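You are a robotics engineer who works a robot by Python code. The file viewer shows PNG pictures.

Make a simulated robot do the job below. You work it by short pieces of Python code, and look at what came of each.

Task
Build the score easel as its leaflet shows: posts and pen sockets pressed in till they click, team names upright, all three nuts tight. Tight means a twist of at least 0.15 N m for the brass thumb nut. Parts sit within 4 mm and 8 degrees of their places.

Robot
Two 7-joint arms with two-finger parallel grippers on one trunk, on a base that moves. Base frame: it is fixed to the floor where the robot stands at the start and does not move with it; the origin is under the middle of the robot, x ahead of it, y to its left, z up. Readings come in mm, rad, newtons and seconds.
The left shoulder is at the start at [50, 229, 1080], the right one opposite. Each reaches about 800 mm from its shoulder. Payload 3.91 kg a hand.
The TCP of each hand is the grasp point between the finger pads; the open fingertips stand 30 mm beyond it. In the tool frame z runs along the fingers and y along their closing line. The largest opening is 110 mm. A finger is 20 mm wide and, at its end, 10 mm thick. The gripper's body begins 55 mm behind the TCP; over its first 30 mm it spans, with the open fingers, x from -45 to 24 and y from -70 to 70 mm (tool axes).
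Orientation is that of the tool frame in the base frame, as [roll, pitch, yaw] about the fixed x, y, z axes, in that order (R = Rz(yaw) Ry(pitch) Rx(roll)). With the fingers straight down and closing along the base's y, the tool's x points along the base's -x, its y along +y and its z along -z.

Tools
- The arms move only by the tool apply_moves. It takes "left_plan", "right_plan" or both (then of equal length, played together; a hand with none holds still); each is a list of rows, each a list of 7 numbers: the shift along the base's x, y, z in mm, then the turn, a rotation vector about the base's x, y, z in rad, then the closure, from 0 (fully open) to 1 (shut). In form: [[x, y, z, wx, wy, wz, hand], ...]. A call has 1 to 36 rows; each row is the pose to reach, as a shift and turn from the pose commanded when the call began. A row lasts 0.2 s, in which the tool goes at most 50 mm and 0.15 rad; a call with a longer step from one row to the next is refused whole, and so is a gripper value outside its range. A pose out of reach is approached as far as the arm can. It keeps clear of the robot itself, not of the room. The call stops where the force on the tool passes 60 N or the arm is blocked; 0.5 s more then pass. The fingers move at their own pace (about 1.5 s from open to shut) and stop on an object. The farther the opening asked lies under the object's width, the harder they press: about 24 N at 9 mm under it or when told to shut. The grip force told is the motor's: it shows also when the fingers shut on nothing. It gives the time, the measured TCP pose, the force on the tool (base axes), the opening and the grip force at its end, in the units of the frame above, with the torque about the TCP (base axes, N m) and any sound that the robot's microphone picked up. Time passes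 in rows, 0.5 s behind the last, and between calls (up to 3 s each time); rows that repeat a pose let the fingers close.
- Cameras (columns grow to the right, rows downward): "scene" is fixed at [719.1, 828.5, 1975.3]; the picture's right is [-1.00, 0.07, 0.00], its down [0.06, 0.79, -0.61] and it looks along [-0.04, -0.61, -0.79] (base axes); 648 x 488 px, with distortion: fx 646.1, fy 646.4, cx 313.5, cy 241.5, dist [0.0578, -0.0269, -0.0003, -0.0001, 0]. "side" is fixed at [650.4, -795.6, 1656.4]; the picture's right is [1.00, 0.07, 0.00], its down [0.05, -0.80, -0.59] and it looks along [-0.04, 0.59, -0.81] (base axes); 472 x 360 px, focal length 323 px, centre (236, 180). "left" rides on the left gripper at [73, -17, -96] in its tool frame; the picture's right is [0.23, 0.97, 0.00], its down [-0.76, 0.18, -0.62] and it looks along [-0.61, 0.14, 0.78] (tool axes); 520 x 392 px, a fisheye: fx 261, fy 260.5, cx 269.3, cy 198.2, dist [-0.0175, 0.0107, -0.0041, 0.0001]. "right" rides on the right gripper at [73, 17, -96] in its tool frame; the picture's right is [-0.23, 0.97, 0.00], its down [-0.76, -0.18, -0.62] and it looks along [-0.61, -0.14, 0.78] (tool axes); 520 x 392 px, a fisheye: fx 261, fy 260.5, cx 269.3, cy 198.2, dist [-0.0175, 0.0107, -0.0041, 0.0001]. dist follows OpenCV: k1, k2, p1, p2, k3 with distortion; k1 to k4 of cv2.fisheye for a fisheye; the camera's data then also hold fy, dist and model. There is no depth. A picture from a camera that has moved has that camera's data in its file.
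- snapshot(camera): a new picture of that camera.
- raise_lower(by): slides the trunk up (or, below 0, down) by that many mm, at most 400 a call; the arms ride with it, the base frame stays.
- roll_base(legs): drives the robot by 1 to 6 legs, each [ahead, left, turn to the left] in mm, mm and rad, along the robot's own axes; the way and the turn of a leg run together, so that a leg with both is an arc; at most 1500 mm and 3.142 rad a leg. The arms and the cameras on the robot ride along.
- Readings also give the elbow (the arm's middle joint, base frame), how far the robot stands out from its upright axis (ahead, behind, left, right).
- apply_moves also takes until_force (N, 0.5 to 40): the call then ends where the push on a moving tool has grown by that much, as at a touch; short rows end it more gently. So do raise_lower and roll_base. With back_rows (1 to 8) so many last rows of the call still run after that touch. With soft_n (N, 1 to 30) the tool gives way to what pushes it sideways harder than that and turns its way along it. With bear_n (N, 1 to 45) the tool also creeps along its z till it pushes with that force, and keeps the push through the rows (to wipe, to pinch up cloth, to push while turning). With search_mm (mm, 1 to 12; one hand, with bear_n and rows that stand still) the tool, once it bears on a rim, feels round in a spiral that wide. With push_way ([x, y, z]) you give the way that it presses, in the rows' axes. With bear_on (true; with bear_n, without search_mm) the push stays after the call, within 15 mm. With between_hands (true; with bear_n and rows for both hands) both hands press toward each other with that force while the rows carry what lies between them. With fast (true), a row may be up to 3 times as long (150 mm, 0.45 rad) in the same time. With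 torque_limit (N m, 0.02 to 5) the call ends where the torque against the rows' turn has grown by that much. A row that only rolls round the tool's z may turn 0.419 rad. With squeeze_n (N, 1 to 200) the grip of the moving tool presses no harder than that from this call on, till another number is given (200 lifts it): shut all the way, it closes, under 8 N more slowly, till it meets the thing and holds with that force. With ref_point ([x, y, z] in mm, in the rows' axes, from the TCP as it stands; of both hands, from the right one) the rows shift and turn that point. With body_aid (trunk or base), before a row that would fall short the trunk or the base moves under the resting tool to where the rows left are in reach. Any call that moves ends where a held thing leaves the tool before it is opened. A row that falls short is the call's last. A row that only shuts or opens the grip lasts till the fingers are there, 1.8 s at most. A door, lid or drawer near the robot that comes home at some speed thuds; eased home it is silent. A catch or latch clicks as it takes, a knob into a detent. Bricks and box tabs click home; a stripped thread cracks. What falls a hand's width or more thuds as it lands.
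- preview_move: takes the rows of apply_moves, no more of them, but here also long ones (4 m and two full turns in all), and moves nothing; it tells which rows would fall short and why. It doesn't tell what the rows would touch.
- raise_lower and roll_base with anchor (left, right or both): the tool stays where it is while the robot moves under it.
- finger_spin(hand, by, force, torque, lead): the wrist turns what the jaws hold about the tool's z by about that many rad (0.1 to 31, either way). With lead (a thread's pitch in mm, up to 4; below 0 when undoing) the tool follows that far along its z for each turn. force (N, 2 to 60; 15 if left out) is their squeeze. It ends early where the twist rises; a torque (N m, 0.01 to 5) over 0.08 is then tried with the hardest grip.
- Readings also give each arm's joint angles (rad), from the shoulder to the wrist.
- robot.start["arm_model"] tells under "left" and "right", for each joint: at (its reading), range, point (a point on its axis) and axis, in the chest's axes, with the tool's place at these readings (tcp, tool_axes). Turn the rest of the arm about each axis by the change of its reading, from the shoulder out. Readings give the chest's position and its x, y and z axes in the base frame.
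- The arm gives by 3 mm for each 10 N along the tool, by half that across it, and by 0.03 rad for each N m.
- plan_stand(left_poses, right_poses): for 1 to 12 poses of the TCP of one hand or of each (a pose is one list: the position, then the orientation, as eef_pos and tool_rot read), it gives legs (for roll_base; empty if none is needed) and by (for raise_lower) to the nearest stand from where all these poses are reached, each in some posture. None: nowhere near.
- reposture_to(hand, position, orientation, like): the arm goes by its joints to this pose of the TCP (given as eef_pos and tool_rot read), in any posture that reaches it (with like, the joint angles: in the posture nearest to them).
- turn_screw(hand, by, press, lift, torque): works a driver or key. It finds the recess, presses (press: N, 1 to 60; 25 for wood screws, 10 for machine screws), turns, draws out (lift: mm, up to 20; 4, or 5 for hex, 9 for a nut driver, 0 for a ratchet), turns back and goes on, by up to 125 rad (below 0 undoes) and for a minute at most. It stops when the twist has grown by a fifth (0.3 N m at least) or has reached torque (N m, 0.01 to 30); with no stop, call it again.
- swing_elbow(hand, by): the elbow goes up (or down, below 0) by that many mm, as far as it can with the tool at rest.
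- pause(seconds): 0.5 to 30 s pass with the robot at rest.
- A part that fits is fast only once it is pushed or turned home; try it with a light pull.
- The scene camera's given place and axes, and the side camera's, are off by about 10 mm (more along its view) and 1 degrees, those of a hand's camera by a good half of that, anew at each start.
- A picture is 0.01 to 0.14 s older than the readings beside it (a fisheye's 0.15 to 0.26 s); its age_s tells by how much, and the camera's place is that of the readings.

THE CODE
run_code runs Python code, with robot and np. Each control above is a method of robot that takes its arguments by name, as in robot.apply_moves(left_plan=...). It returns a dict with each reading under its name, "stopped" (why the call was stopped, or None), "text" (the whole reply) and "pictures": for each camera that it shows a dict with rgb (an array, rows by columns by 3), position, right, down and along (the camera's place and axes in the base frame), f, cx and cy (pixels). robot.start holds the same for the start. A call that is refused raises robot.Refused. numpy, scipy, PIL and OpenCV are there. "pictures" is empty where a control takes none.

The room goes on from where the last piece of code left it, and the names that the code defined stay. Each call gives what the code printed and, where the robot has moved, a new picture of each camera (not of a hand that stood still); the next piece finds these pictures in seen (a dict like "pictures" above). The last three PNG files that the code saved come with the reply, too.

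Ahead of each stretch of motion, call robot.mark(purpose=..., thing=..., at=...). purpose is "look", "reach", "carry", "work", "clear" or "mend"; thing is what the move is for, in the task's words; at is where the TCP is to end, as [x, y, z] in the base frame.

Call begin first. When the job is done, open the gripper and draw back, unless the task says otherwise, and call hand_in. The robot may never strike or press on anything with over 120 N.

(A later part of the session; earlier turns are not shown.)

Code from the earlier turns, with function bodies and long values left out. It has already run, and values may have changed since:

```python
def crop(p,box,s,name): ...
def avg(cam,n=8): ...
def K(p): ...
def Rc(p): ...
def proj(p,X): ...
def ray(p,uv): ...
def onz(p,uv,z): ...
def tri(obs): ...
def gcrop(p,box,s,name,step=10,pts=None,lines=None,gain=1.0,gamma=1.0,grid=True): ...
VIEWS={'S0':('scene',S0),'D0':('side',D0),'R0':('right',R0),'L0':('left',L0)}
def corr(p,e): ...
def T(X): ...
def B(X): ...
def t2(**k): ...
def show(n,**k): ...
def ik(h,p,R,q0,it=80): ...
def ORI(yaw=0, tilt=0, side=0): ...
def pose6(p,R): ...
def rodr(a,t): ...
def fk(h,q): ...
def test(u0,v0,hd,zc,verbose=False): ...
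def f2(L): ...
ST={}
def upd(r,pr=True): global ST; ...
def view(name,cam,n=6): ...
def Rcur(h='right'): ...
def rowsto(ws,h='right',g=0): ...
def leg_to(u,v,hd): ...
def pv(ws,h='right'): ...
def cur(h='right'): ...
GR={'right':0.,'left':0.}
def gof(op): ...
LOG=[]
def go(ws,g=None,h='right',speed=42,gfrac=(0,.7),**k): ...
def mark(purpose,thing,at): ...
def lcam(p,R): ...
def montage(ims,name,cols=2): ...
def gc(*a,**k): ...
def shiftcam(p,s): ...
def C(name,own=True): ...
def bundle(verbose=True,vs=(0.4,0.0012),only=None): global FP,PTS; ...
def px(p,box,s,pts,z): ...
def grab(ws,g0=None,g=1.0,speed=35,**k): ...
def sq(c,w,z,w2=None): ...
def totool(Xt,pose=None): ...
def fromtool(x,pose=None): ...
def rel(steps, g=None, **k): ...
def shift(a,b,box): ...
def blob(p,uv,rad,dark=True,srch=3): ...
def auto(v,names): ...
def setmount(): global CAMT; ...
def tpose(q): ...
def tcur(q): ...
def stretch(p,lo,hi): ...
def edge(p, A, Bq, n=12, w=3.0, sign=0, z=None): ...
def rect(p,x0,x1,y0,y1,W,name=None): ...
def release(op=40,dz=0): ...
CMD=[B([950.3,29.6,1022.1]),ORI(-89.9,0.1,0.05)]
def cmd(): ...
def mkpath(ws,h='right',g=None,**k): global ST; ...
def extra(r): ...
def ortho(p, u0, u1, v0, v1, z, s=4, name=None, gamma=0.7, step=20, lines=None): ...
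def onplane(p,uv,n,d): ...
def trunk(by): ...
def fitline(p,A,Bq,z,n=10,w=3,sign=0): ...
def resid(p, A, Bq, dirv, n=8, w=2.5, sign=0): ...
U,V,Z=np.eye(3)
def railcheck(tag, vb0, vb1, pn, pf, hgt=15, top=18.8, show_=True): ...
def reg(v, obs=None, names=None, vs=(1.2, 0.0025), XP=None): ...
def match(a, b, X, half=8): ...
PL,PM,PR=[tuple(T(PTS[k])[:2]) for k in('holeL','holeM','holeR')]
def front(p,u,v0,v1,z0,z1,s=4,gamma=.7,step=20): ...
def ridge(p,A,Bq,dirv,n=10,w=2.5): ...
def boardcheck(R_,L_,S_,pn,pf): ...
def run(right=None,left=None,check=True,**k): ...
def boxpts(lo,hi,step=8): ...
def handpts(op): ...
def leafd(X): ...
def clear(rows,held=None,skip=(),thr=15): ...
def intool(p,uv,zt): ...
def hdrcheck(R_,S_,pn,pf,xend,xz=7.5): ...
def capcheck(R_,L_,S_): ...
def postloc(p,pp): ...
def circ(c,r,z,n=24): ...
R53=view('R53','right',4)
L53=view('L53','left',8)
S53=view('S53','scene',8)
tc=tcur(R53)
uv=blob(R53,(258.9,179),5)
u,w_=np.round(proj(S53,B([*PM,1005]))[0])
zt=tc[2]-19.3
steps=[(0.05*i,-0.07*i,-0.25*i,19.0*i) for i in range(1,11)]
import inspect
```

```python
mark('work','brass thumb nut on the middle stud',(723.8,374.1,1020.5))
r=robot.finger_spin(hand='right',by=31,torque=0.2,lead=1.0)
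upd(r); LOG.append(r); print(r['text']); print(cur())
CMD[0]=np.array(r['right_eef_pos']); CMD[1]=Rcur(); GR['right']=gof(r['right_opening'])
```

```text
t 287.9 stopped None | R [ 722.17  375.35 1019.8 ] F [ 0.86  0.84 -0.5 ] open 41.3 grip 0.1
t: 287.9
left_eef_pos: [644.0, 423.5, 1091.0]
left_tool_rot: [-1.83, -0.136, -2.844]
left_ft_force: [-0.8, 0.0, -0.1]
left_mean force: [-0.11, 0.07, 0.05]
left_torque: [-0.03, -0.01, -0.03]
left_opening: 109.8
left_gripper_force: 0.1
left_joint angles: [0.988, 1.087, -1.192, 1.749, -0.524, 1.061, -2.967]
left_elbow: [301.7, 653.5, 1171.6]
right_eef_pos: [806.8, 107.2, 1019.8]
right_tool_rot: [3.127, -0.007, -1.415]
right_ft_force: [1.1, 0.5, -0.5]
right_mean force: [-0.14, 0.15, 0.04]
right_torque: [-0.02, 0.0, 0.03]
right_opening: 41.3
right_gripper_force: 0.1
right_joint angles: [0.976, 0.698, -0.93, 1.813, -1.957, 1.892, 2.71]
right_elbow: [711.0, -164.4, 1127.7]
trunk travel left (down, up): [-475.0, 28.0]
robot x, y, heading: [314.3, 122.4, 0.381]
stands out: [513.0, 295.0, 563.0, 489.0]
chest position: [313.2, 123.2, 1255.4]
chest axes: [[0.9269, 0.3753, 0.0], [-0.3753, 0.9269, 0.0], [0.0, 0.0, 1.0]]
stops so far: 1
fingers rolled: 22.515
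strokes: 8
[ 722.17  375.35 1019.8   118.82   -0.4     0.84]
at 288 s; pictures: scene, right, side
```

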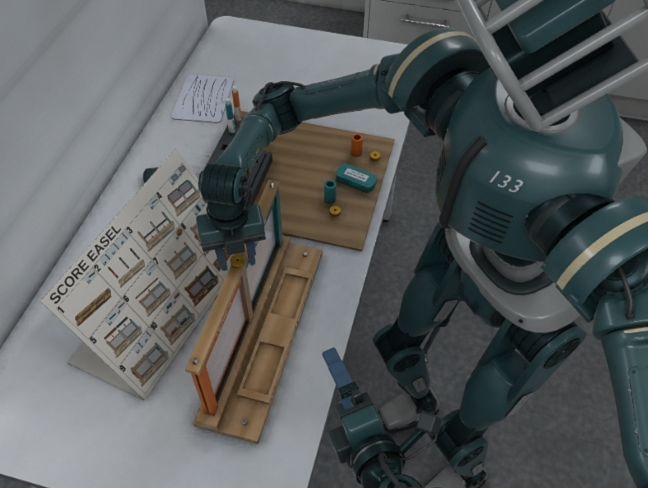

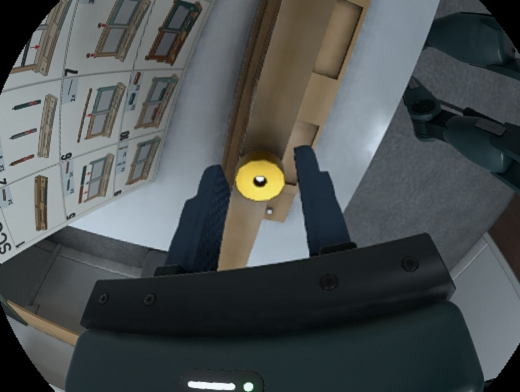

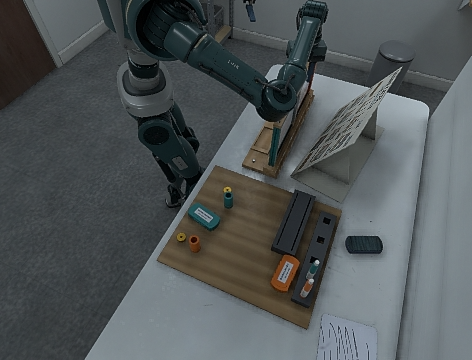

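```python
print([k for k in r.keys()])
pl=view('L50','left',6); pr_=view('R50','right',6)
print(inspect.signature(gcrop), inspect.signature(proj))
P=B([723,374.3,995]); 
uv=proj(pl,P); print(uv)
uv=np.ravel(uv)
gcrop(pl,(int(uv[0]-40),int(uv[1]-40),int(uv[0]+40),int(uv[1]+40)),10,'a.png')
uv=np.ravel(proj(pr_,P)); print(uv)
gcrop(pr_,(int(uv[0]-60),int(uv[1]-60),int(uv[0]+60),int(uv[1]+60)),7,'b.png')
```

```text
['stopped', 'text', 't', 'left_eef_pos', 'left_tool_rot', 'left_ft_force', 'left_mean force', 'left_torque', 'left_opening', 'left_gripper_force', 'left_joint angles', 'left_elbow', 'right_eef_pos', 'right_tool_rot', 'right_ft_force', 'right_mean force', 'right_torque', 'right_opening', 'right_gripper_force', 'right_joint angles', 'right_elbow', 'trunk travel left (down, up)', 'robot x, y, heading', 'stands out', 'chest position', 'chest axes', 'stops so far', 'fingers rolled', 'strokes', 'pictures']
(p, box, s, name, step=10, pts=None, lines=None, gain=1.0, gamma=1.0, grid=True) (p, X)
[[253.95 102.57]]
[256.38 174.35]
at 288 s; pictures: a.png, b.png
```

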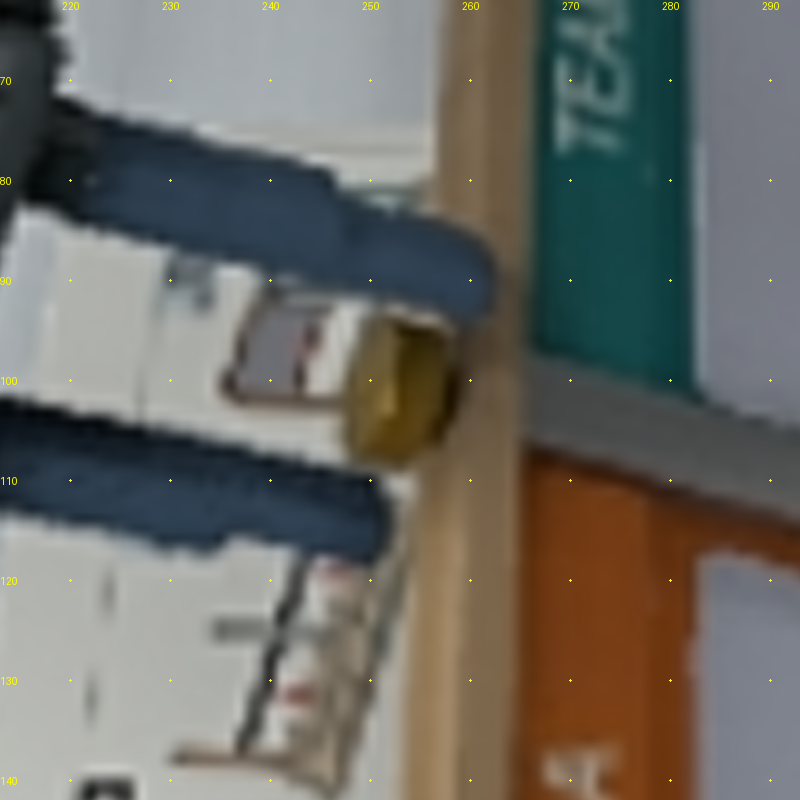

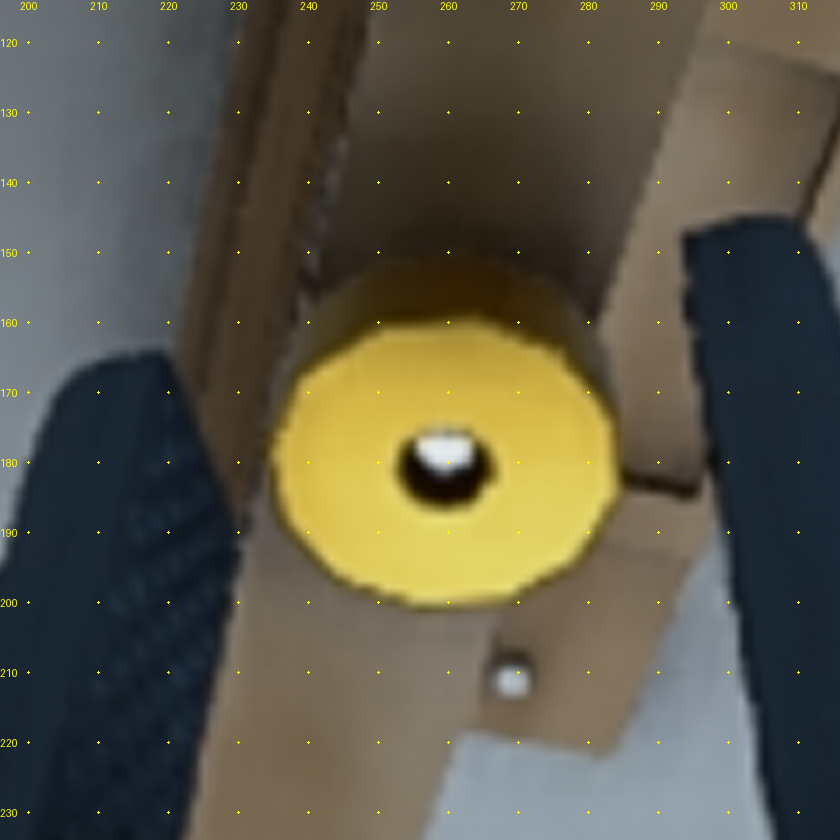

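```python
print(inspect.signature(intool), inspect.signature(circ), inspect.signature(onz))
for zt in (15,17,19,21): print(zt,intool(pr_,(259.7,180.2),zt), T(np.array(ST['right_eef_pos'])+Rcur()@np.ravel(intool(pr_,(259.7,180.2),zt))))
for zt in (15,17,19,21):
    a=np.ravel(intool(pr_,(235,179),zt)); b=np.ravel(intool(pr_,(284.5,181),zt)); print(zt,np.linalg.norm(a-b))
```

```text
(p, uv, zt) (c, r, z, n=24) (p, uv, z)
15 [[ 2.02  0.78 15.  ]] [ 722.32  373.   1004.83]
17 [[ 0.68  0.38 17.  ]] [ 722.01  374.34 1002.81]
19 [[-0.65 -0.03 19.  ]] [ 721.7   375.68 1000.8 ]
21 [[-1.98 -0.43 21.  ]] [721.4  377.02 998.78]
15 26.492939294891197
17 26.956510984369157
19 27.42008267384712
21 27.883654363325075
at 288 s; pictures: none, as the robot has not moved
```

```python
mark('work','brass thumb nut on the middle stud',(722.5,374.8,1021.5))
rel([(0.2,-0.4,2.2)])
r=robot.finger_spin(hand='right',by=15,torque=0.2,lead=1.0)
upd(r); LOG.append(r); extra(r); print(cur(), r['right_joint angles'])
CMD[0]=np.array(r['right_eef_pos']); CMD[1]=Rcur(); GR['right']=gof(r['right_opening'])
```

```text
t 288.4 | R [ 722.15  374.81 1021.4   118.82   -0.4     0.84] err [-0.22 -0.14 -0.6   0.    0.    0.  ] F [0.15 0.16 0.3 ] M [-0.01  0.01  0.01] open 41.3 grip 0.0
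t 308.9 stopped it has come off its thread and is still held | R [ 722.38  374.78 1021.  ] F [-0.83  0.23  0.  ] open 27.3 grip 13.5
   >> heard: pop | fingers rolled: 2.321 | strokes: 3 | stopped: it has come off its thread and is still held
[ 722.38  374.78 1021.   -174.43    0.69    0.72] [1.065, 0.74, -1.047, 1.813, -1.885, 1.82, 1.573]
at 309 s; pictures: scene, right, side
```

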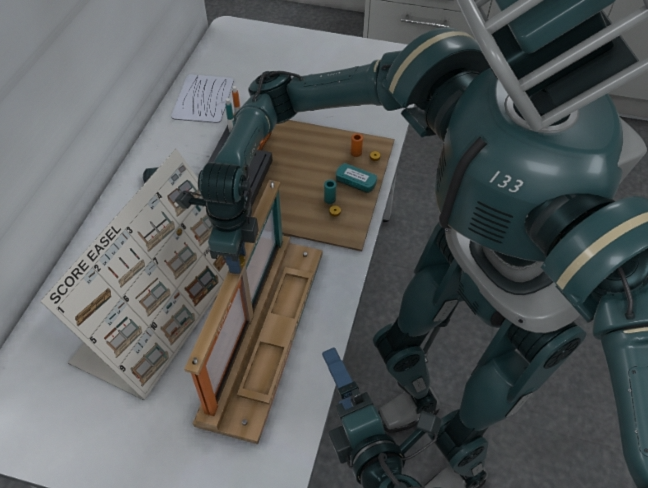

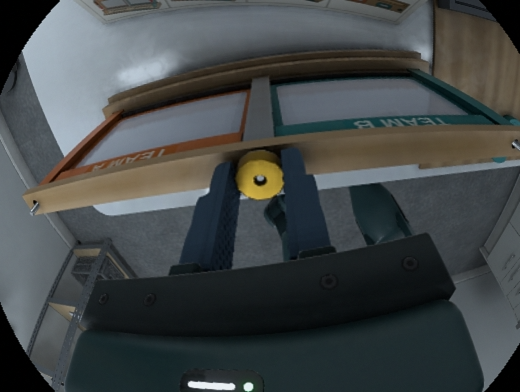

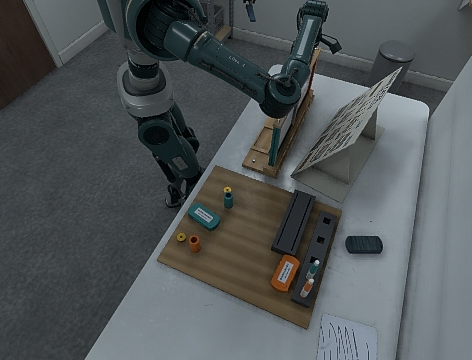

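```python
print(r['text'])
pl2=view('L51','left',6); pr2=view('R51','right',6)
from PIL import Image
a=np.asarray(pl['rgb'],float); b=np.asarray(pl2['rgb'],float)
d=np.clip(128+3*(b-a),0,255).astype(np.uint8)
im=np.vstack([np.hstack([a,b]).astype(np.uint8)])
Image.fromarray(im).resize((im.shape[1]*3//2,im.shape[0]*3//2),Image.LANCZOS).save('a.png')
Image.fromarray(d).resize((1040,784),Image.LANCZOS).save('b.png')
gcrop(pr2,(200,110,320,230),7,'c.png')
```

```text
t: 308.9
left_eef_pos: [644.1, 423.5, 1091.0]
left_tool_rot: [-1.83, -0.136, -2.844]
left_ft_force: [0.6, 0.5, 0.4]
left_torque: [0.03, 0.02, 0.03]
left_opening: 109.8
left_gripper_force: 0.1
left_joint angles: [0.988, 1.087, -1.192, 1.749, -0.524, 1.061, -2.967]
left_elbow: [301.7, 653.5, 1171.6]
right_eef_pos: [806.8, 106.6, 1021.0]
right_tool_rot: [3.129, 0.012, -0.25]
right_ft_force: [-0.7, 0.5, 0.0]
right_torque: [0.04, 0.0, -0.03]
right_opening: 27.3
right_gripper_force: 13.5
right_joint angles: [1.065, 0.74, -1.047, 1.813, -1.885, 1.82, 1.573]
right_elbow: [719.5, -169.9, 1143.5]
trunk travel left (down, up): [-475.0, 28.0]
robot x, y, heading: [314.3, 122.4, 0.381]
stands out: [526.0, 295.0, 563.0, 497.0]
chest position: [313.2, 123.2, 1255.4]
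chest axes: [[0.9269, 0.3753, 0.0], [-0.3753, 0.9269, 0.0], [0.0, 0.0, 1.0]]
heard: pop
stops so far: 1
fingers rolled: 2.321
strokes: 3
stopped: it has come off its thread and is still held
at 309 s; pictures: a.png, b.png, c.png
```

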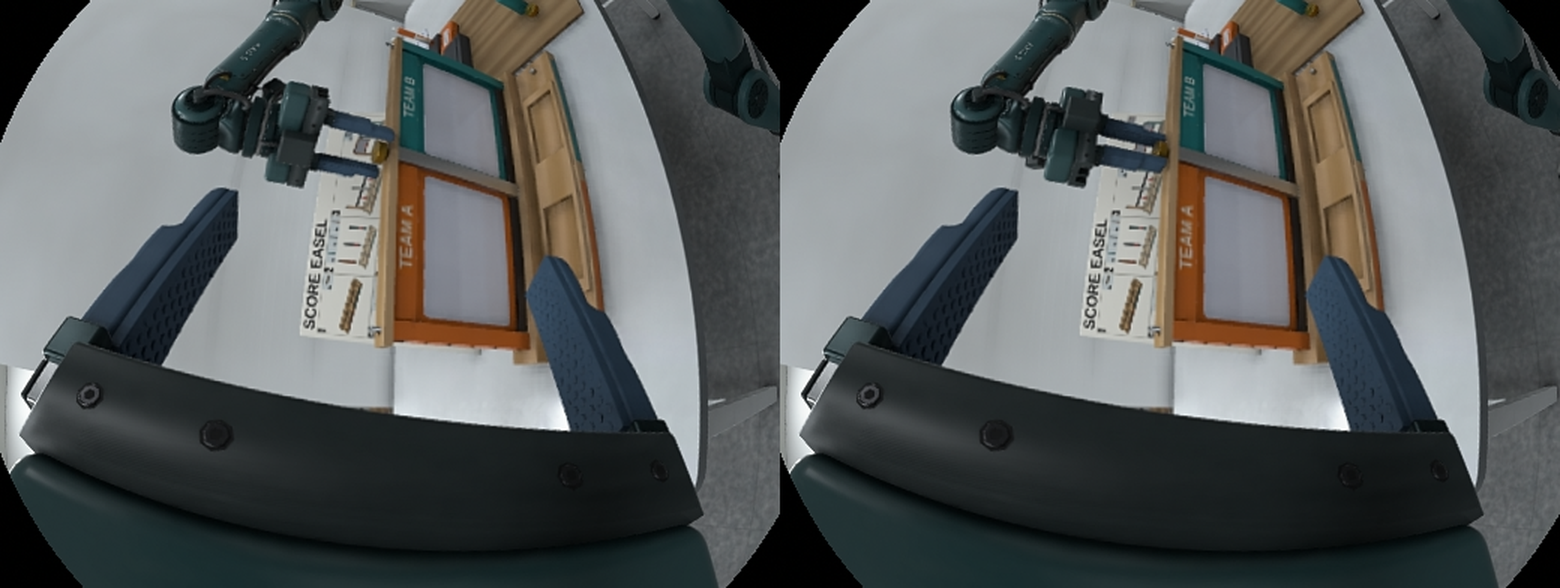

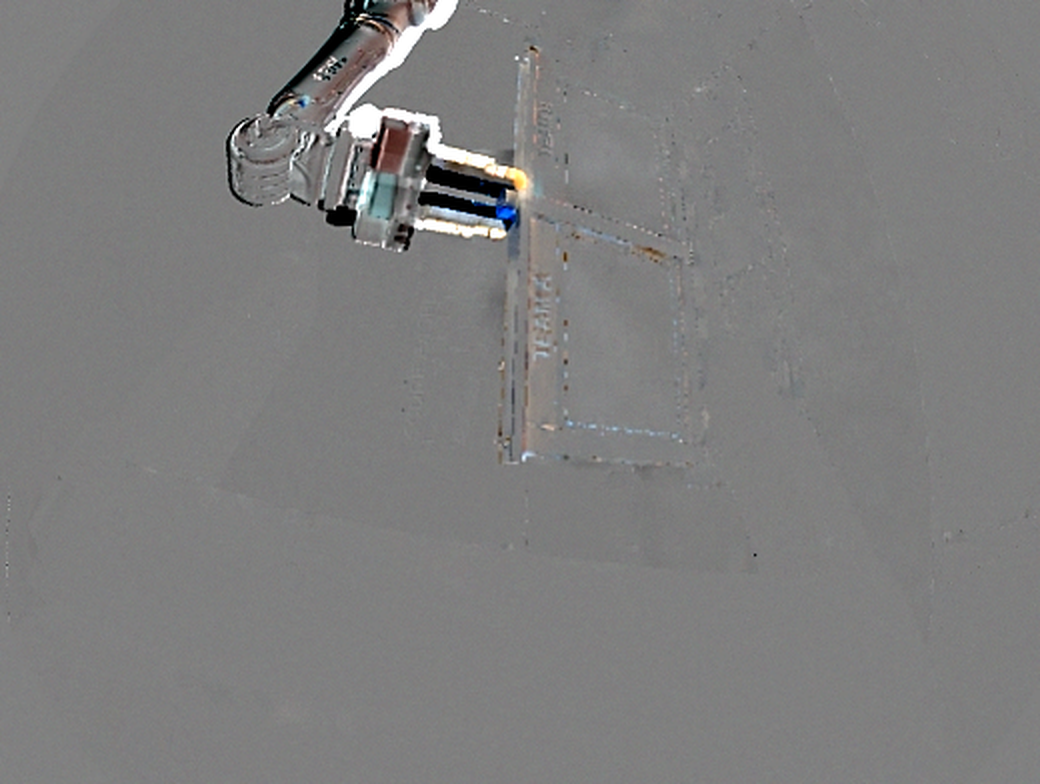

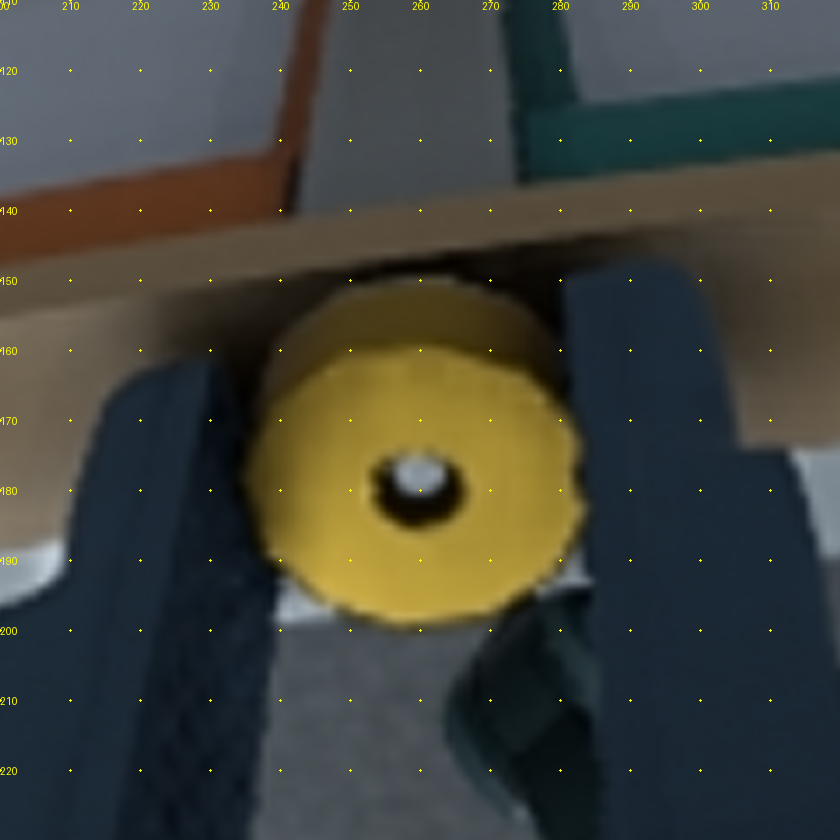

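```python
import cv2
def lk(a,b,box):
    x0,y0,x1,y1=box
    A=cv2.GaussianBlur(a.mean(2).astype(np.float32),(0,0),0.8); Bm=cv2.GaussianBlur(b.mean(2).astype(np.float32),(0,0),0.8)
    gx=cv2.Sobel((A+Bm)/2,cv2.CV_32F,1,0,ksize=3)/8; gy=cv2.Sobel((A+Bm)/2,cv2.CV_32F,0,1,ksize=3)/8
    s=(slice(y0,y1),slice(x0,x1)); J=np.c_[-gx[s].ravel(),-gy[s].ravel(),np.ones(gx[s].size),A[s].ravel()-A[s].mean()]; y=(Bm-A)[s].ravel()
    x=np.linalg.lstsq(J,y,rcond=None)[0]; cov=np.linalg.inv(J.T@J)*np.var(y-J@x)
    return np.round(x[:2],2),np.round(np.sqrt(np.diag(cov))[:2]*2,2)
for nm,box in dict(capL=(244,205,262,235),teamA=(264,132,278,182),teamB=(266,48,278,82),capmid=(252,125,264,170),capR=(255,22,272,45),postL=(268,215,345,236),boardA=(278,115,345,220),postM=(285,100,345,130),base=(350,50,400,180),leaf=(198,140,240,225)).items():
    print(nm,lk(a,b,box))
for X in ([723,374,985],[724,374,985],[723,375,985],[723,374,986]): print(X,proj(pl,B(X)))
gcrop(pl2,(230,70,370,170),7,'a.png')
gcrop(pl,(230,70,370,170),7,'b.png')
```

```text
capL (array([-0.21, -0.12]), array([0.03, 0.04]))
teamA (array([-0.06,  0.38]), array([0.02, 0.03]))
teamB (array([ 0.12, -0.09]), array([0.02, 0.03]))
capmid (array([-0.22,  0.74]), array([0.04, 0.24]))
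capR (array([0.21, 0.01]), array([0.06, 0.06]))
postL (array([-0.02,  0.04]), array([0.03, 0.01]))
boardA (array([0.02, 0.09]), array([0.01, 0.01]))
postM (array([ 0.02, -0.04]), array([0.02, 0.02]))
base (array([ 0.  , -0.02]), array([0.  , 0.01]))
leaf (array([ 0.01, -0.01]), array([0., 0.]))
[723, 374, 985] [[259.09 103.79]]
[724, 374, 985] [[258.87 104.07]]
[723, 375, 985] [[259.07 104.24]]
[723, 374, 986] [[258.58 103.65]]
at 309 s; pictures: a.png, b.png
```

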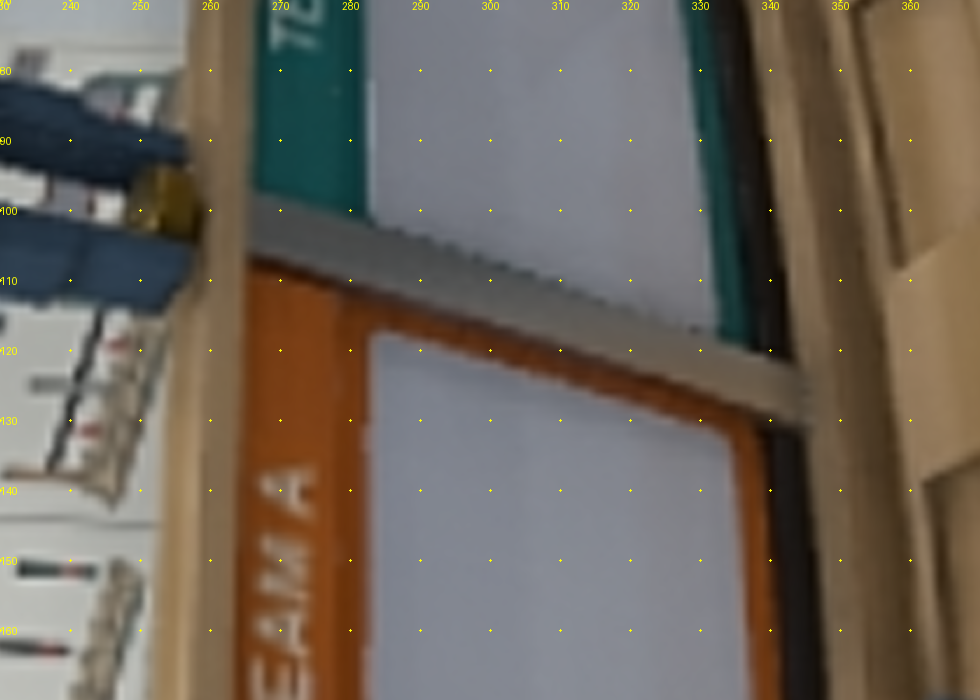

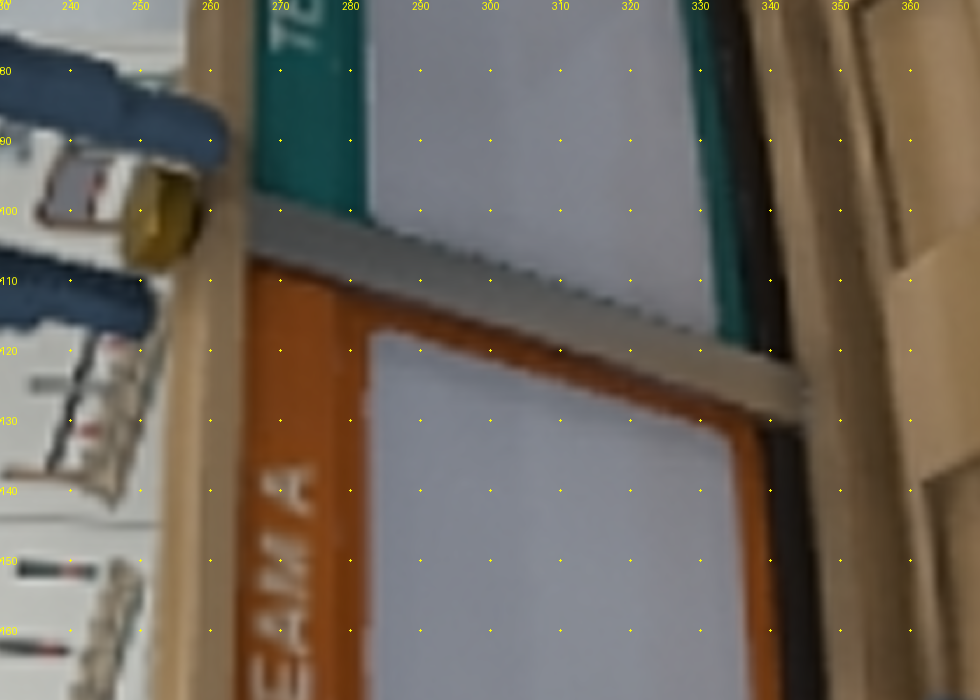

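```python
GR['right']=1.0
mark('mend','light pull on the middle nut to find what came free',(722.4,374.8,1024))
r=rel([(0,0,1.5),(0,0,3),(0,0,3),(0,0,3)],until_force=4)
pl3=view('L52','left',6); pr3=view('R52','right',6)
c=np.asarray(pl3['rgb'],float)
BX=dict(capL=(244,205,262,235),teamA=(264,132,278,182),teamB=(266,48,278,82),capmid=(252,125,264,170),capR=(255,22,272,45),postL=(268,215,345,236),boardA=(278,115,345,220),postM=(285,100,345,130),base=(350,50,400,180),leaf=(198,140,240,225))
for nm,box in BX.items(): print(nm,lk(b,c,box))
d=np.clip(128+3*(c-b),0,255).astype(np.uint8)
Image.fromarray(d[:260,150:450]).resize((900,780),Image.LANCZOS).save('b.png')
gcrop(pr3,(200,110,320,230),7,'c.png')
```

```text
t 310.2 | R [ 723.34  375.35 1024.   -174.43    0.69    0.72] err [0.97 0.56 0.   0.   0.   0.  ] F [ 0.02 -0.63  1.5 ] M [-0.02  0.03  0.03] open 26.9 grip 23.3
   >> stopped in row 4 (right hand): the force on the tool changed by as much as was asked; the commanded pose now lies on the row's line, as far along as the tool got
capL (array([-0.38,  0.3 ]), array([0.09, 0.1 ]))
teamA (array([-0.19,  0.36]), array([0.02, 0.03]))
teamB (array([-0.18, -0.35]), array([0.04, 0.06]))
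capmid (array([-0.4 ,  0.15]), array([0.05, 0.23]))
capR (array([-0.22, -0.02]), array([0.06, 0.05]))
postL (array([-0.19,  0.16]), array([0.05, 0.02]))
boardA (array([-0.07,  0.27]), array([0.01, 0.01]))
postM (array([-0.05,  0.2 ]), array([0.02, 0.02]))
base (array([0.06, 0.03]), array([0.  , 0.01]))
leaf (array([0.11, 0.14]), array([0.01, 0.01]))
at 310 s; pictures: scene, side, b.png, c.png
```

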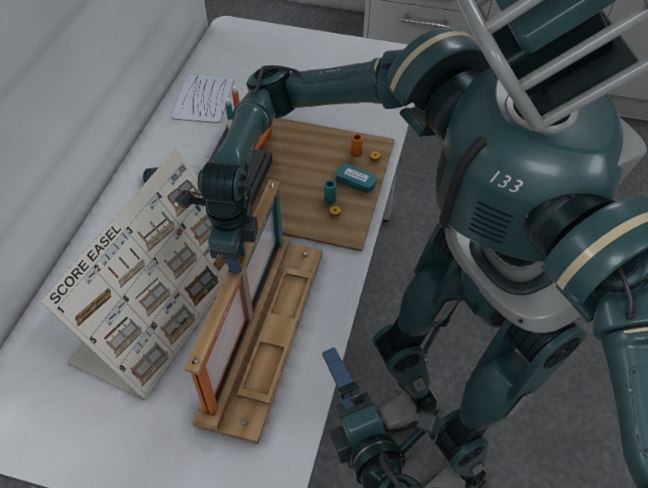

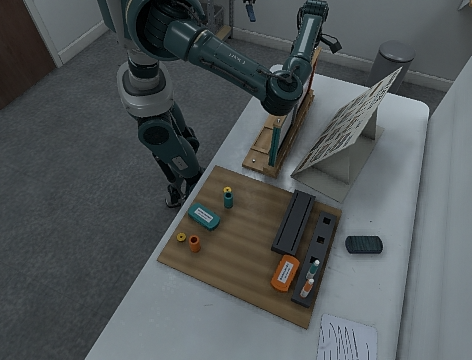

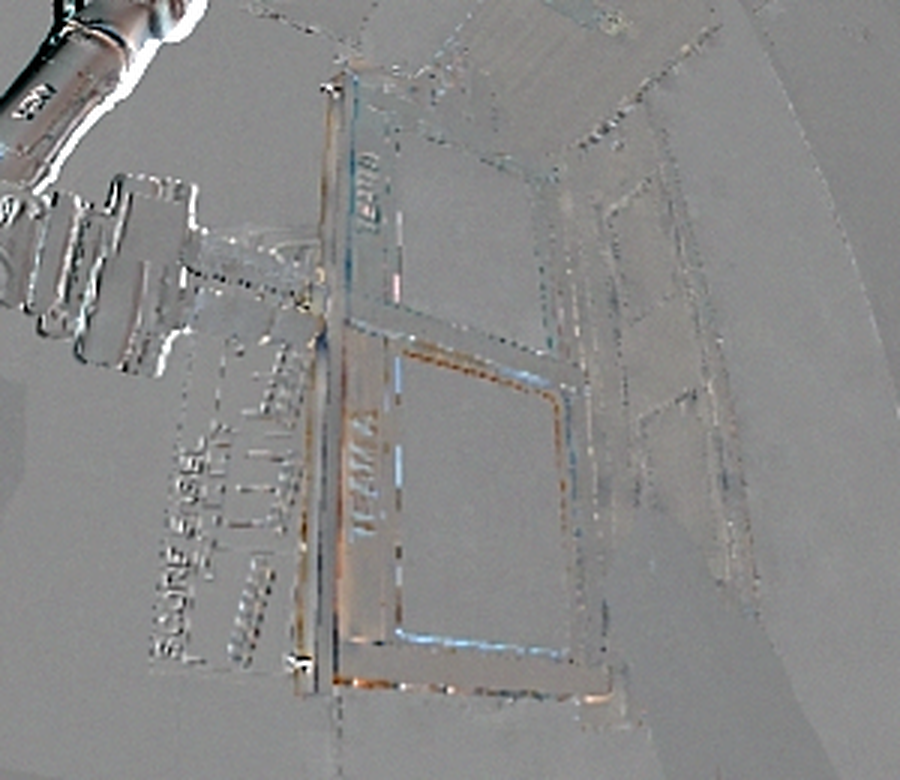

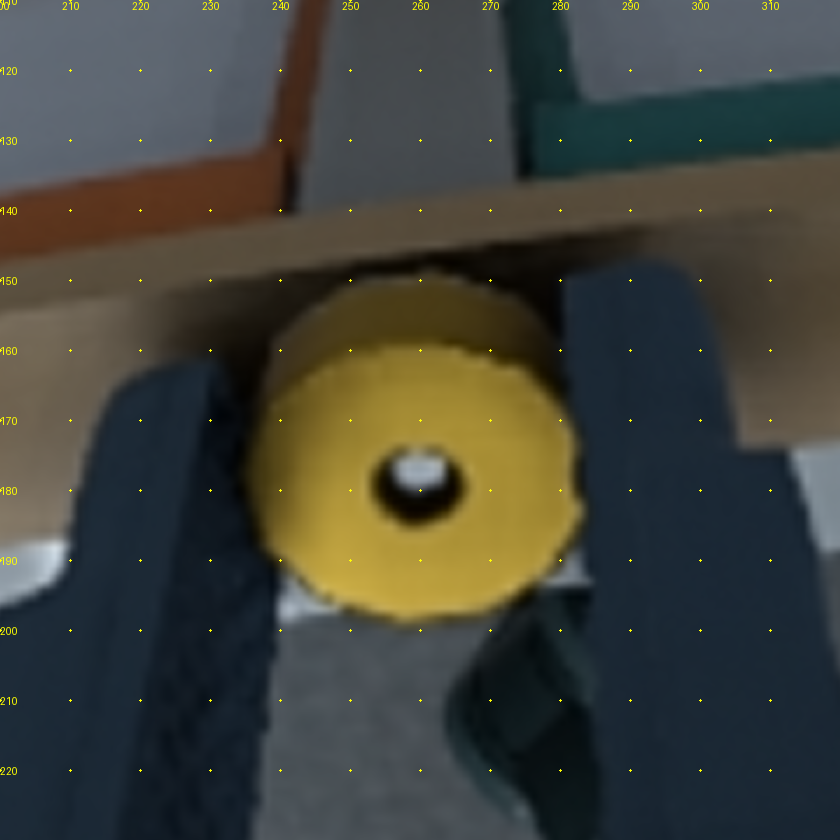

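```python
r=robot.pause(seconds=0.8); upd(r); print(T(r['right_mean force']), r['right_torque'], r['right_joint angles'], r['right_elbow'])
print(tcur(C('R51')), tcur(C('R52')))
```

```text
t 311.0 stopped None | R [ 723.21  375.41 1024.  ] F [-0.01  0.32  1.1 ] open 26.9 grip 22.8
[-0.19  0.08  1.3 ] [0.02, -0.01, 0.02] [1.112, 0.757, -1.108, 1.813, -1.85, 1.785, 1.585] [723.5, -174.1, 1159.5]
[ 721.96  373.18 1020.61 -174.48    0.7     0.78] [ 723.78  373.18 1022.44 -174.42    0.67    0.67]
at 311 s; pictures: scene, side
```

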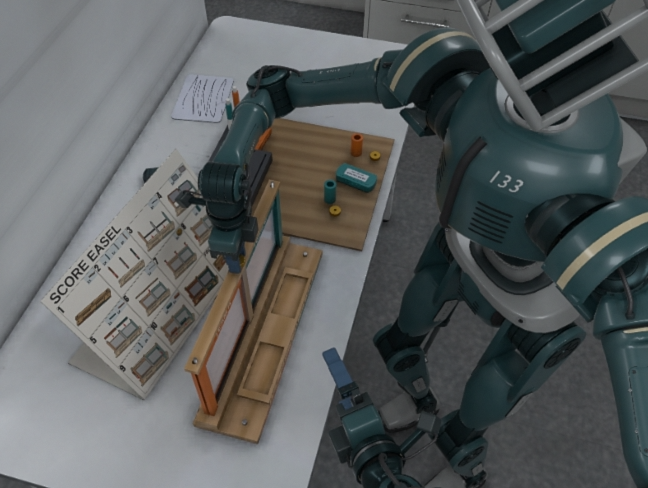

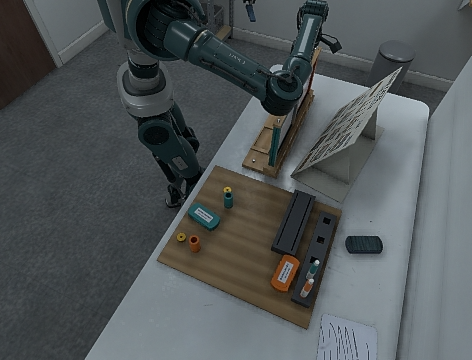

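```python
pl4=view('L53','left',8); pr4=view('R53','right',8)
def crop(p,box,s,gamma=0.8):
    x0,y0,x1,y1=box; im=np.asarray(p['f32'] if 'f32' in p else p['rgb'],np.float32)[y0:y1,x0:x1]
    im=cv2.resize(im,None,fx=s,fy=s,interpolation=cv2.INTER_CUBIC); return (255*np.clip(im/255,0,1)**gamma).astype(np.uint8)
row1=np.hstack([crop(p,(238,205,278,240),10) for p in (pl,pl2,pl4)])
row2=np.hstack([crop(p,(250,12,290,47),10) for p in (pl,pl2,pl4)])
row3=np.hstack([crop(p,(325,108,365,143),10) for p in (pl,pl2,pl4)])
Image.fromarray(np.vstack([row1,row2,row3])).save('a.png')
row1=np.vstack([np.hstack([crop(p,(15,170,95,225),7),crop(p,(440,105,520,160),7)]) for p in (pr2,pr4)])
Image.fromarray(row1).save('b.png')
row1=np.vstack([crop(p,(160,55,360,160),5) for p in (pr2,pr4)])
Image.fromarray(row1).save('c.png')
```

```text
at 311 s; pictures: a.png, b.png, c.png
```

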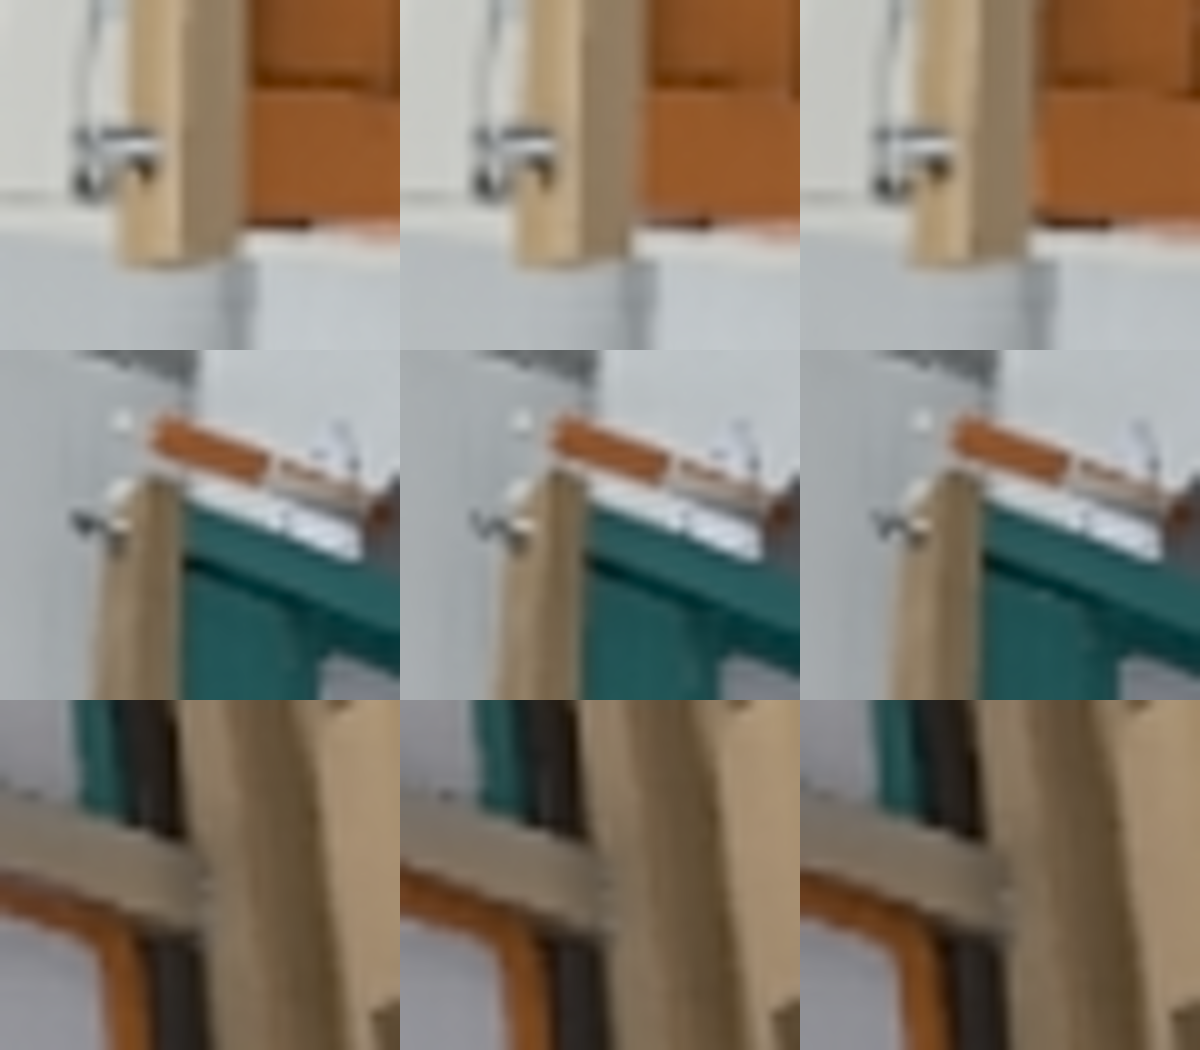

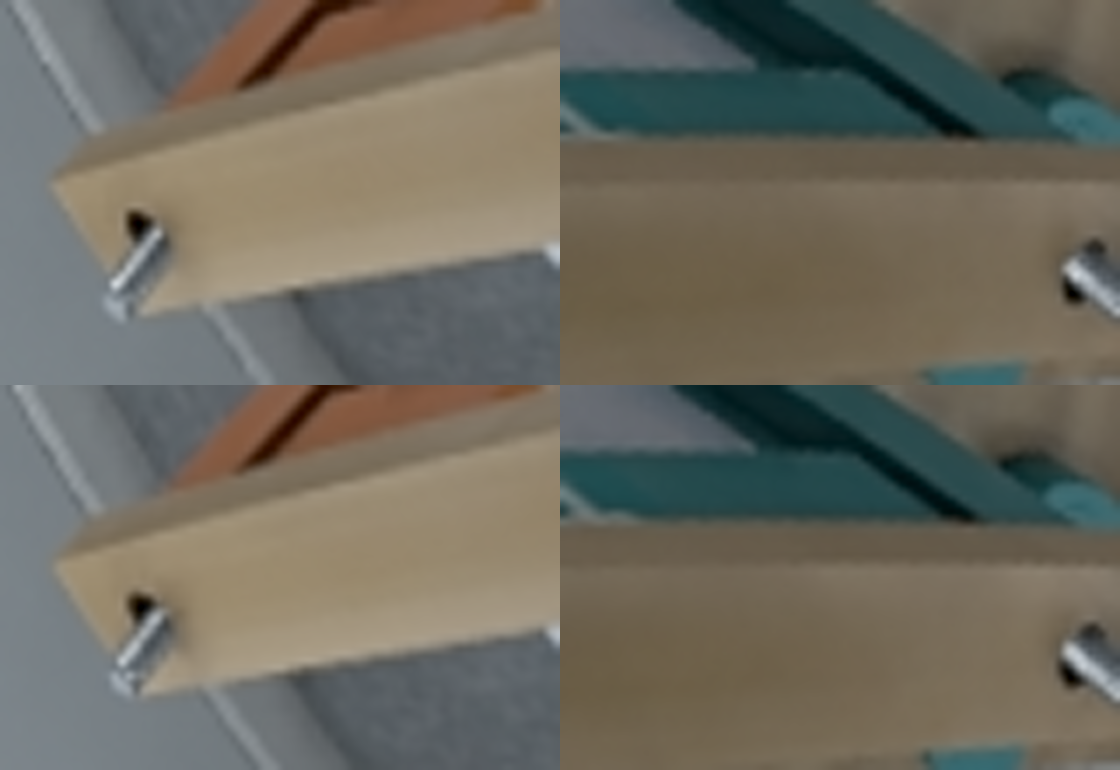

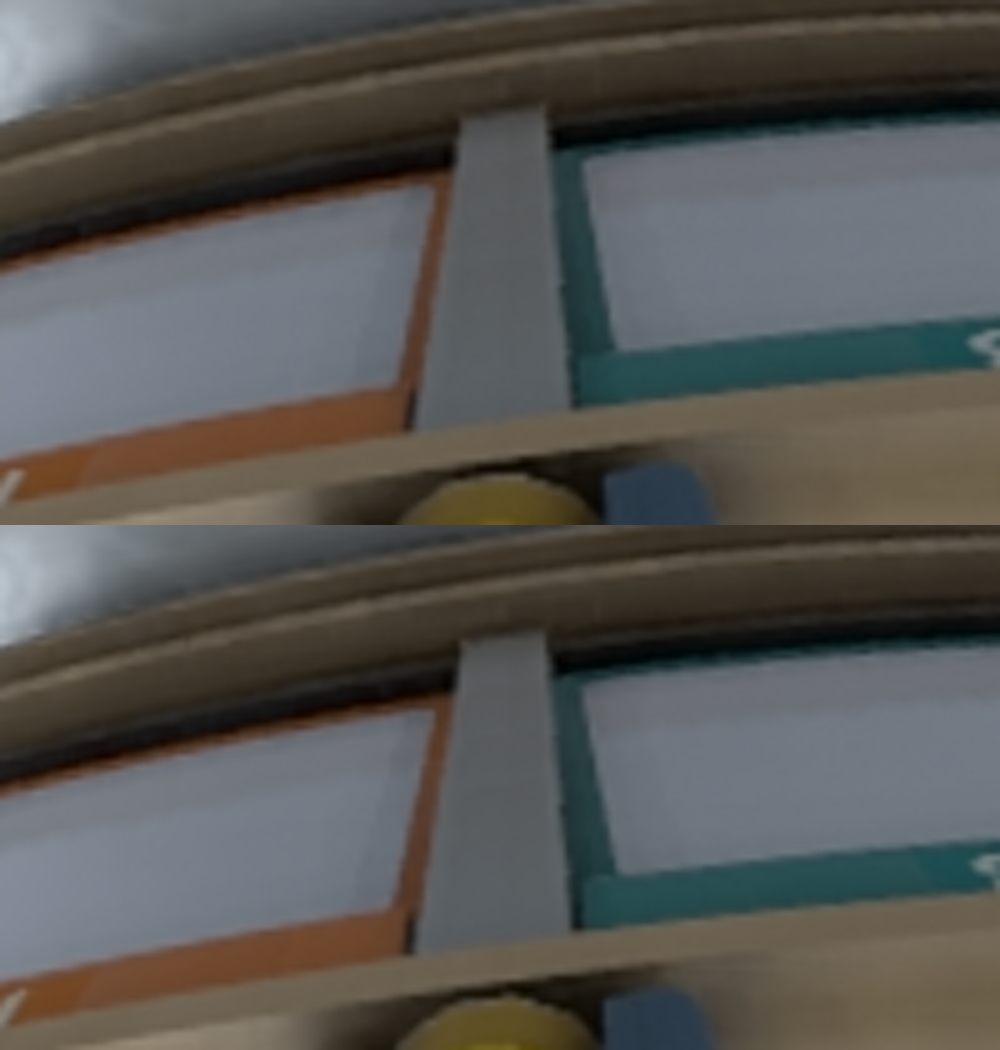

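```python
for k,(cam,p) in VIEWS.items():
    if cam=='right' and k[0]=='R' and k[1:].isdigit() and int(k[1:])>=18:
        print(k, np.round(tcur(C(k)),1))
for r_ in LOG:
    if 'heard' in r_['text'] or (r_['stopped'] and 'force' in r_['stopped']):
        print(r_['t'],np.round(T(r_['right_eef_pos']),1),np.round(T(r_['right_ft_force']),1),r_.get('heard'),(r_['stopped'] or '')[:30])
```

```text
R18 [ 724.7  449.7 1016.6  -90.4   -0.     0.1]
R19 [ 723.7  451.7 1008.3  -90.5   -0.    -0.1]
R20 [ 722.4  452.2 1001.1  -90.4   -0.1    0. ]
R21 [721.6 451.4 869.  -90.4  -0.   -0. ]
R22 [721.5 451.8 825.7 -90.4  -0.   -0. ]
R23 [ 685.1 -171.3  835.8  -90.5   -0.    -0.1]
R24 [ 686.  -170.9  793.2  -90.4   -0.    -0. ]
R25 [ 722.6  244.7 1013.7  -90.4   -0.     0. ]
R26 [721.8 242.8 992.5 -90.4  -0.   -0.1]
R27 [882.6  -9.1 946.  -90.2  -0.    0.1]
R28 [883.2  -8.5 897.1 -90.4   0.   -0. ]
R29 [ 722.5  477.8 1122.9  -90.4    0.    -0.1]
R30 [ 724.4  477.3 1112.1  -90.4   -0.1   -0.1]
R32 [839.5 -10.4 945.5 -90.3   0.1  -0.2]
R33 [ 722.4  270.3 1119.2  -89.8    0.     0.1]
R34 [ 723.6  268.5 1111.2  -90.6   -0.1    0.1]
R35 [ 721.4  270.1 1110.2  -90.6    0.2    0.1]
R37 [637.   80.8 834.6  -8.7  -0.1  -0.4]
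R38 [635.1  80.5 792.2  -8.7   0.2  -0.1]
R39 [ 723.6  497.9 1019.2  -90.1   -0.1   -0. ]
R40 [ 785.4 -120.2  837.1  -89.6   -0.1   -0.1]
R41 [ 782.6 -119.6  792.4  -90.2    0.1   -0. ]
R42 [ 721.6  289.3 1018.6  -90.1    0.2   -0. ]
R43 [ 702.3 -266.7  830.1  179.8   -0.1   -0.1]
R44 [ 704.5 -265.   790.3  179.6   -0.1    0.1]
R45 [ 722.   317.3 1043.5  -90.6   -0.3   -0. ]
R46 [ 722.2  319.5 1033.3  -90.2   -0.2    0. ]
R47 [ 722.1  320.  1008.9  -90.    -0.2    0. ]
R48 [782.5  -2.5 828.4 -30.1  -0.    0.1]
R49 [781.9  -1.1 791.5 -30.1  -0.    0. ]
R50 [ 721.5  373.5 1020.   118.8   -0.4    0.8]
R51 [ 722.   373.2 1020.6 -174.5    0.7    0.8]
R52 [ 723.8  373.2 1022.4 -174.4    0.7    0.7]
R53 [ 723.9  375.1 1022.5 -174.5    0.6    0.6]
25.1 [722.1 583.9 957.9] [ 0.2 -0.2 -2.5] snap stopped in row 10 (right hand)
28.9 [723.4 582.2 959.1] [-1.4  1.  -1.1] None stopped in row 3 (right hand):
44.0 [722.3 372.5 958.1] [-1.8 -0.4  0.8] snap stopped in row 12 (right hand)
45.1 [722.1 372.6 958.1] [-0.9  0.4 -0.3] None stopped in row 3 (right hand):
56.2 [723.  165.3 984.5] [ 0.8 -0.   0.4] None stopped in row 7 (right hand):
59.0 [721.2 165.8 962.7] [ 1.  -1.   1.4] snap stopped in row 11 (right hand)
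59.9 [721.  165.6 962.7] [ 3.1  1.2 -3.5] None stopped in row 2 (right hand):
72.4 [ 722.6  451.1 1008.9] [-0.   0.1 -0.4] None stopped in row 5 (right hand):
74.3 [ 721.1  452.9 1001.5] [ 1.5  0.1 -0.4] None stopped in row 7 (right hand):
84.6 [721.4 451.8 823.9] [1.  0.8 0.9] None stopped in row 10 (right hand)
106.2 [722.1 244.1 826.1] [ 0.4 -0.7  0.7] None stopped in row 8 (right hand):
118.8 [ 724.5  478.1 1111.7] [ 0.6  0.1 -0.1] None stopped in row 6 (right hand):
128.4 [721.3 477.4 945.9] [0.4 1.1 0.4] None stopped in row 18 (right hand)
140.0 [ 722.9  268.5 1109.7] [-0.1 -1.1  0.4] None stopped in row 6 (right hand):
141.7 [ 722.3  269.1 1110.5] [ 0.7 -2.9  1.8] None stopped in row 6 (right hand):
151.1 [721.1 270.6 945.4] [-0.2 -0.4  0.7] None stopped in row 18 (right hand)
166.0 [722.5 497.  983. ] [-0.1 -0.5  1.2] None stopped in row 15 (right hand)
180.3 [721.6 291.  984.2] [ 0.3 -0.3  1.4] None stopped in row 15 (right hand)
197.4 [ 722.2  321.  1009.9] [-1.   0.5  0.6] None stopped in row 15 (right hand)
209.8 [ 722.7  376.2 1031.5] [ 0.3 -0.4  0.4] None stopped in row 9 (right hand):
211.4 [ 720.9  373.7 1031.3] [-1.4  0.2  0.4] None stopped in row 6 (right hand):
308.9 [ 722.4  374.8 1021. ] [-0.8  0.2  0. ] pop it has come off its thread and
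310.2 [ 723.3  375.3 1024. ] [ 0.  -0.6  1.5] None stopped in row 4 (right hand):
at 311 s; pictures: none, as the robot has not moved
```

```python
mark('mend','middle post, pressed home again',(722.8,374.8,1020))
r=rel([(0,0,-z) for z in (1.5,3,4.5,6,7.5,9,10.5)],until_force=14)
pl5=view('L54','left',6); pr5=view('R54','right',6)
e=np.asarray(pl5['rgb'],float)
for nm,box in BX.items(): print(nm,lk(a,e,box))
print(tcur(C('R54')))
row1=np.hstack([crop(p,(238,205,278,240),10) for p in (pl,pl4,pl5)])
row2=np.hstack([crop(p,(250,12,290,47),10) for p in (pl,pl4,pl5)])
Image.fromarray(np.vstack([row1,row2])).save('a.png')
gcrop(pr5,(200,110,320,230),7,'c.png')
```

```text
t 312.7 | R [ 723.08  375.78 1017.4  -174.31    0.52    0.61] err [ 0.7   1.    3.9   0.11 -0.17 -0.11] F [-0.47 -2.83 12.1 ] M [-0.02 -0.02  0.03] open 27.2 grip 23.2
   >> heard: snap
capL (array([-0.04,  0.33]), array([0.08, 0.09]))
teamA (array([-0.07,  1.05]), array([0.03, 0.04]))
teamB (array([0.06, 0.34]), array([0.02, 0.03]))
capmid (array([-0.15,  0.76]), array([0.03, 0.19]))
capR (array([0.2 , 0.31]), array([0.09, 0.08]))
postL (array([-0.53,  0.41]), array([0.11, 0.03]))
boardA (array([-0.03,  0.66]), array([0.01, 0.01]))
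postM (array([0.07, 0.59]), array([0.02, 0.01]))
base (array([-0.11,  0.22]), array([0.01, 0.02]))
leaf (array([0.13, 0.35]), array([0.01, 0.01]))
[ 723.44  374.28 1017.71 -174.34    0.43    0.53]
at 313 s; pictures: scene, right, side, a.png, c.png
```

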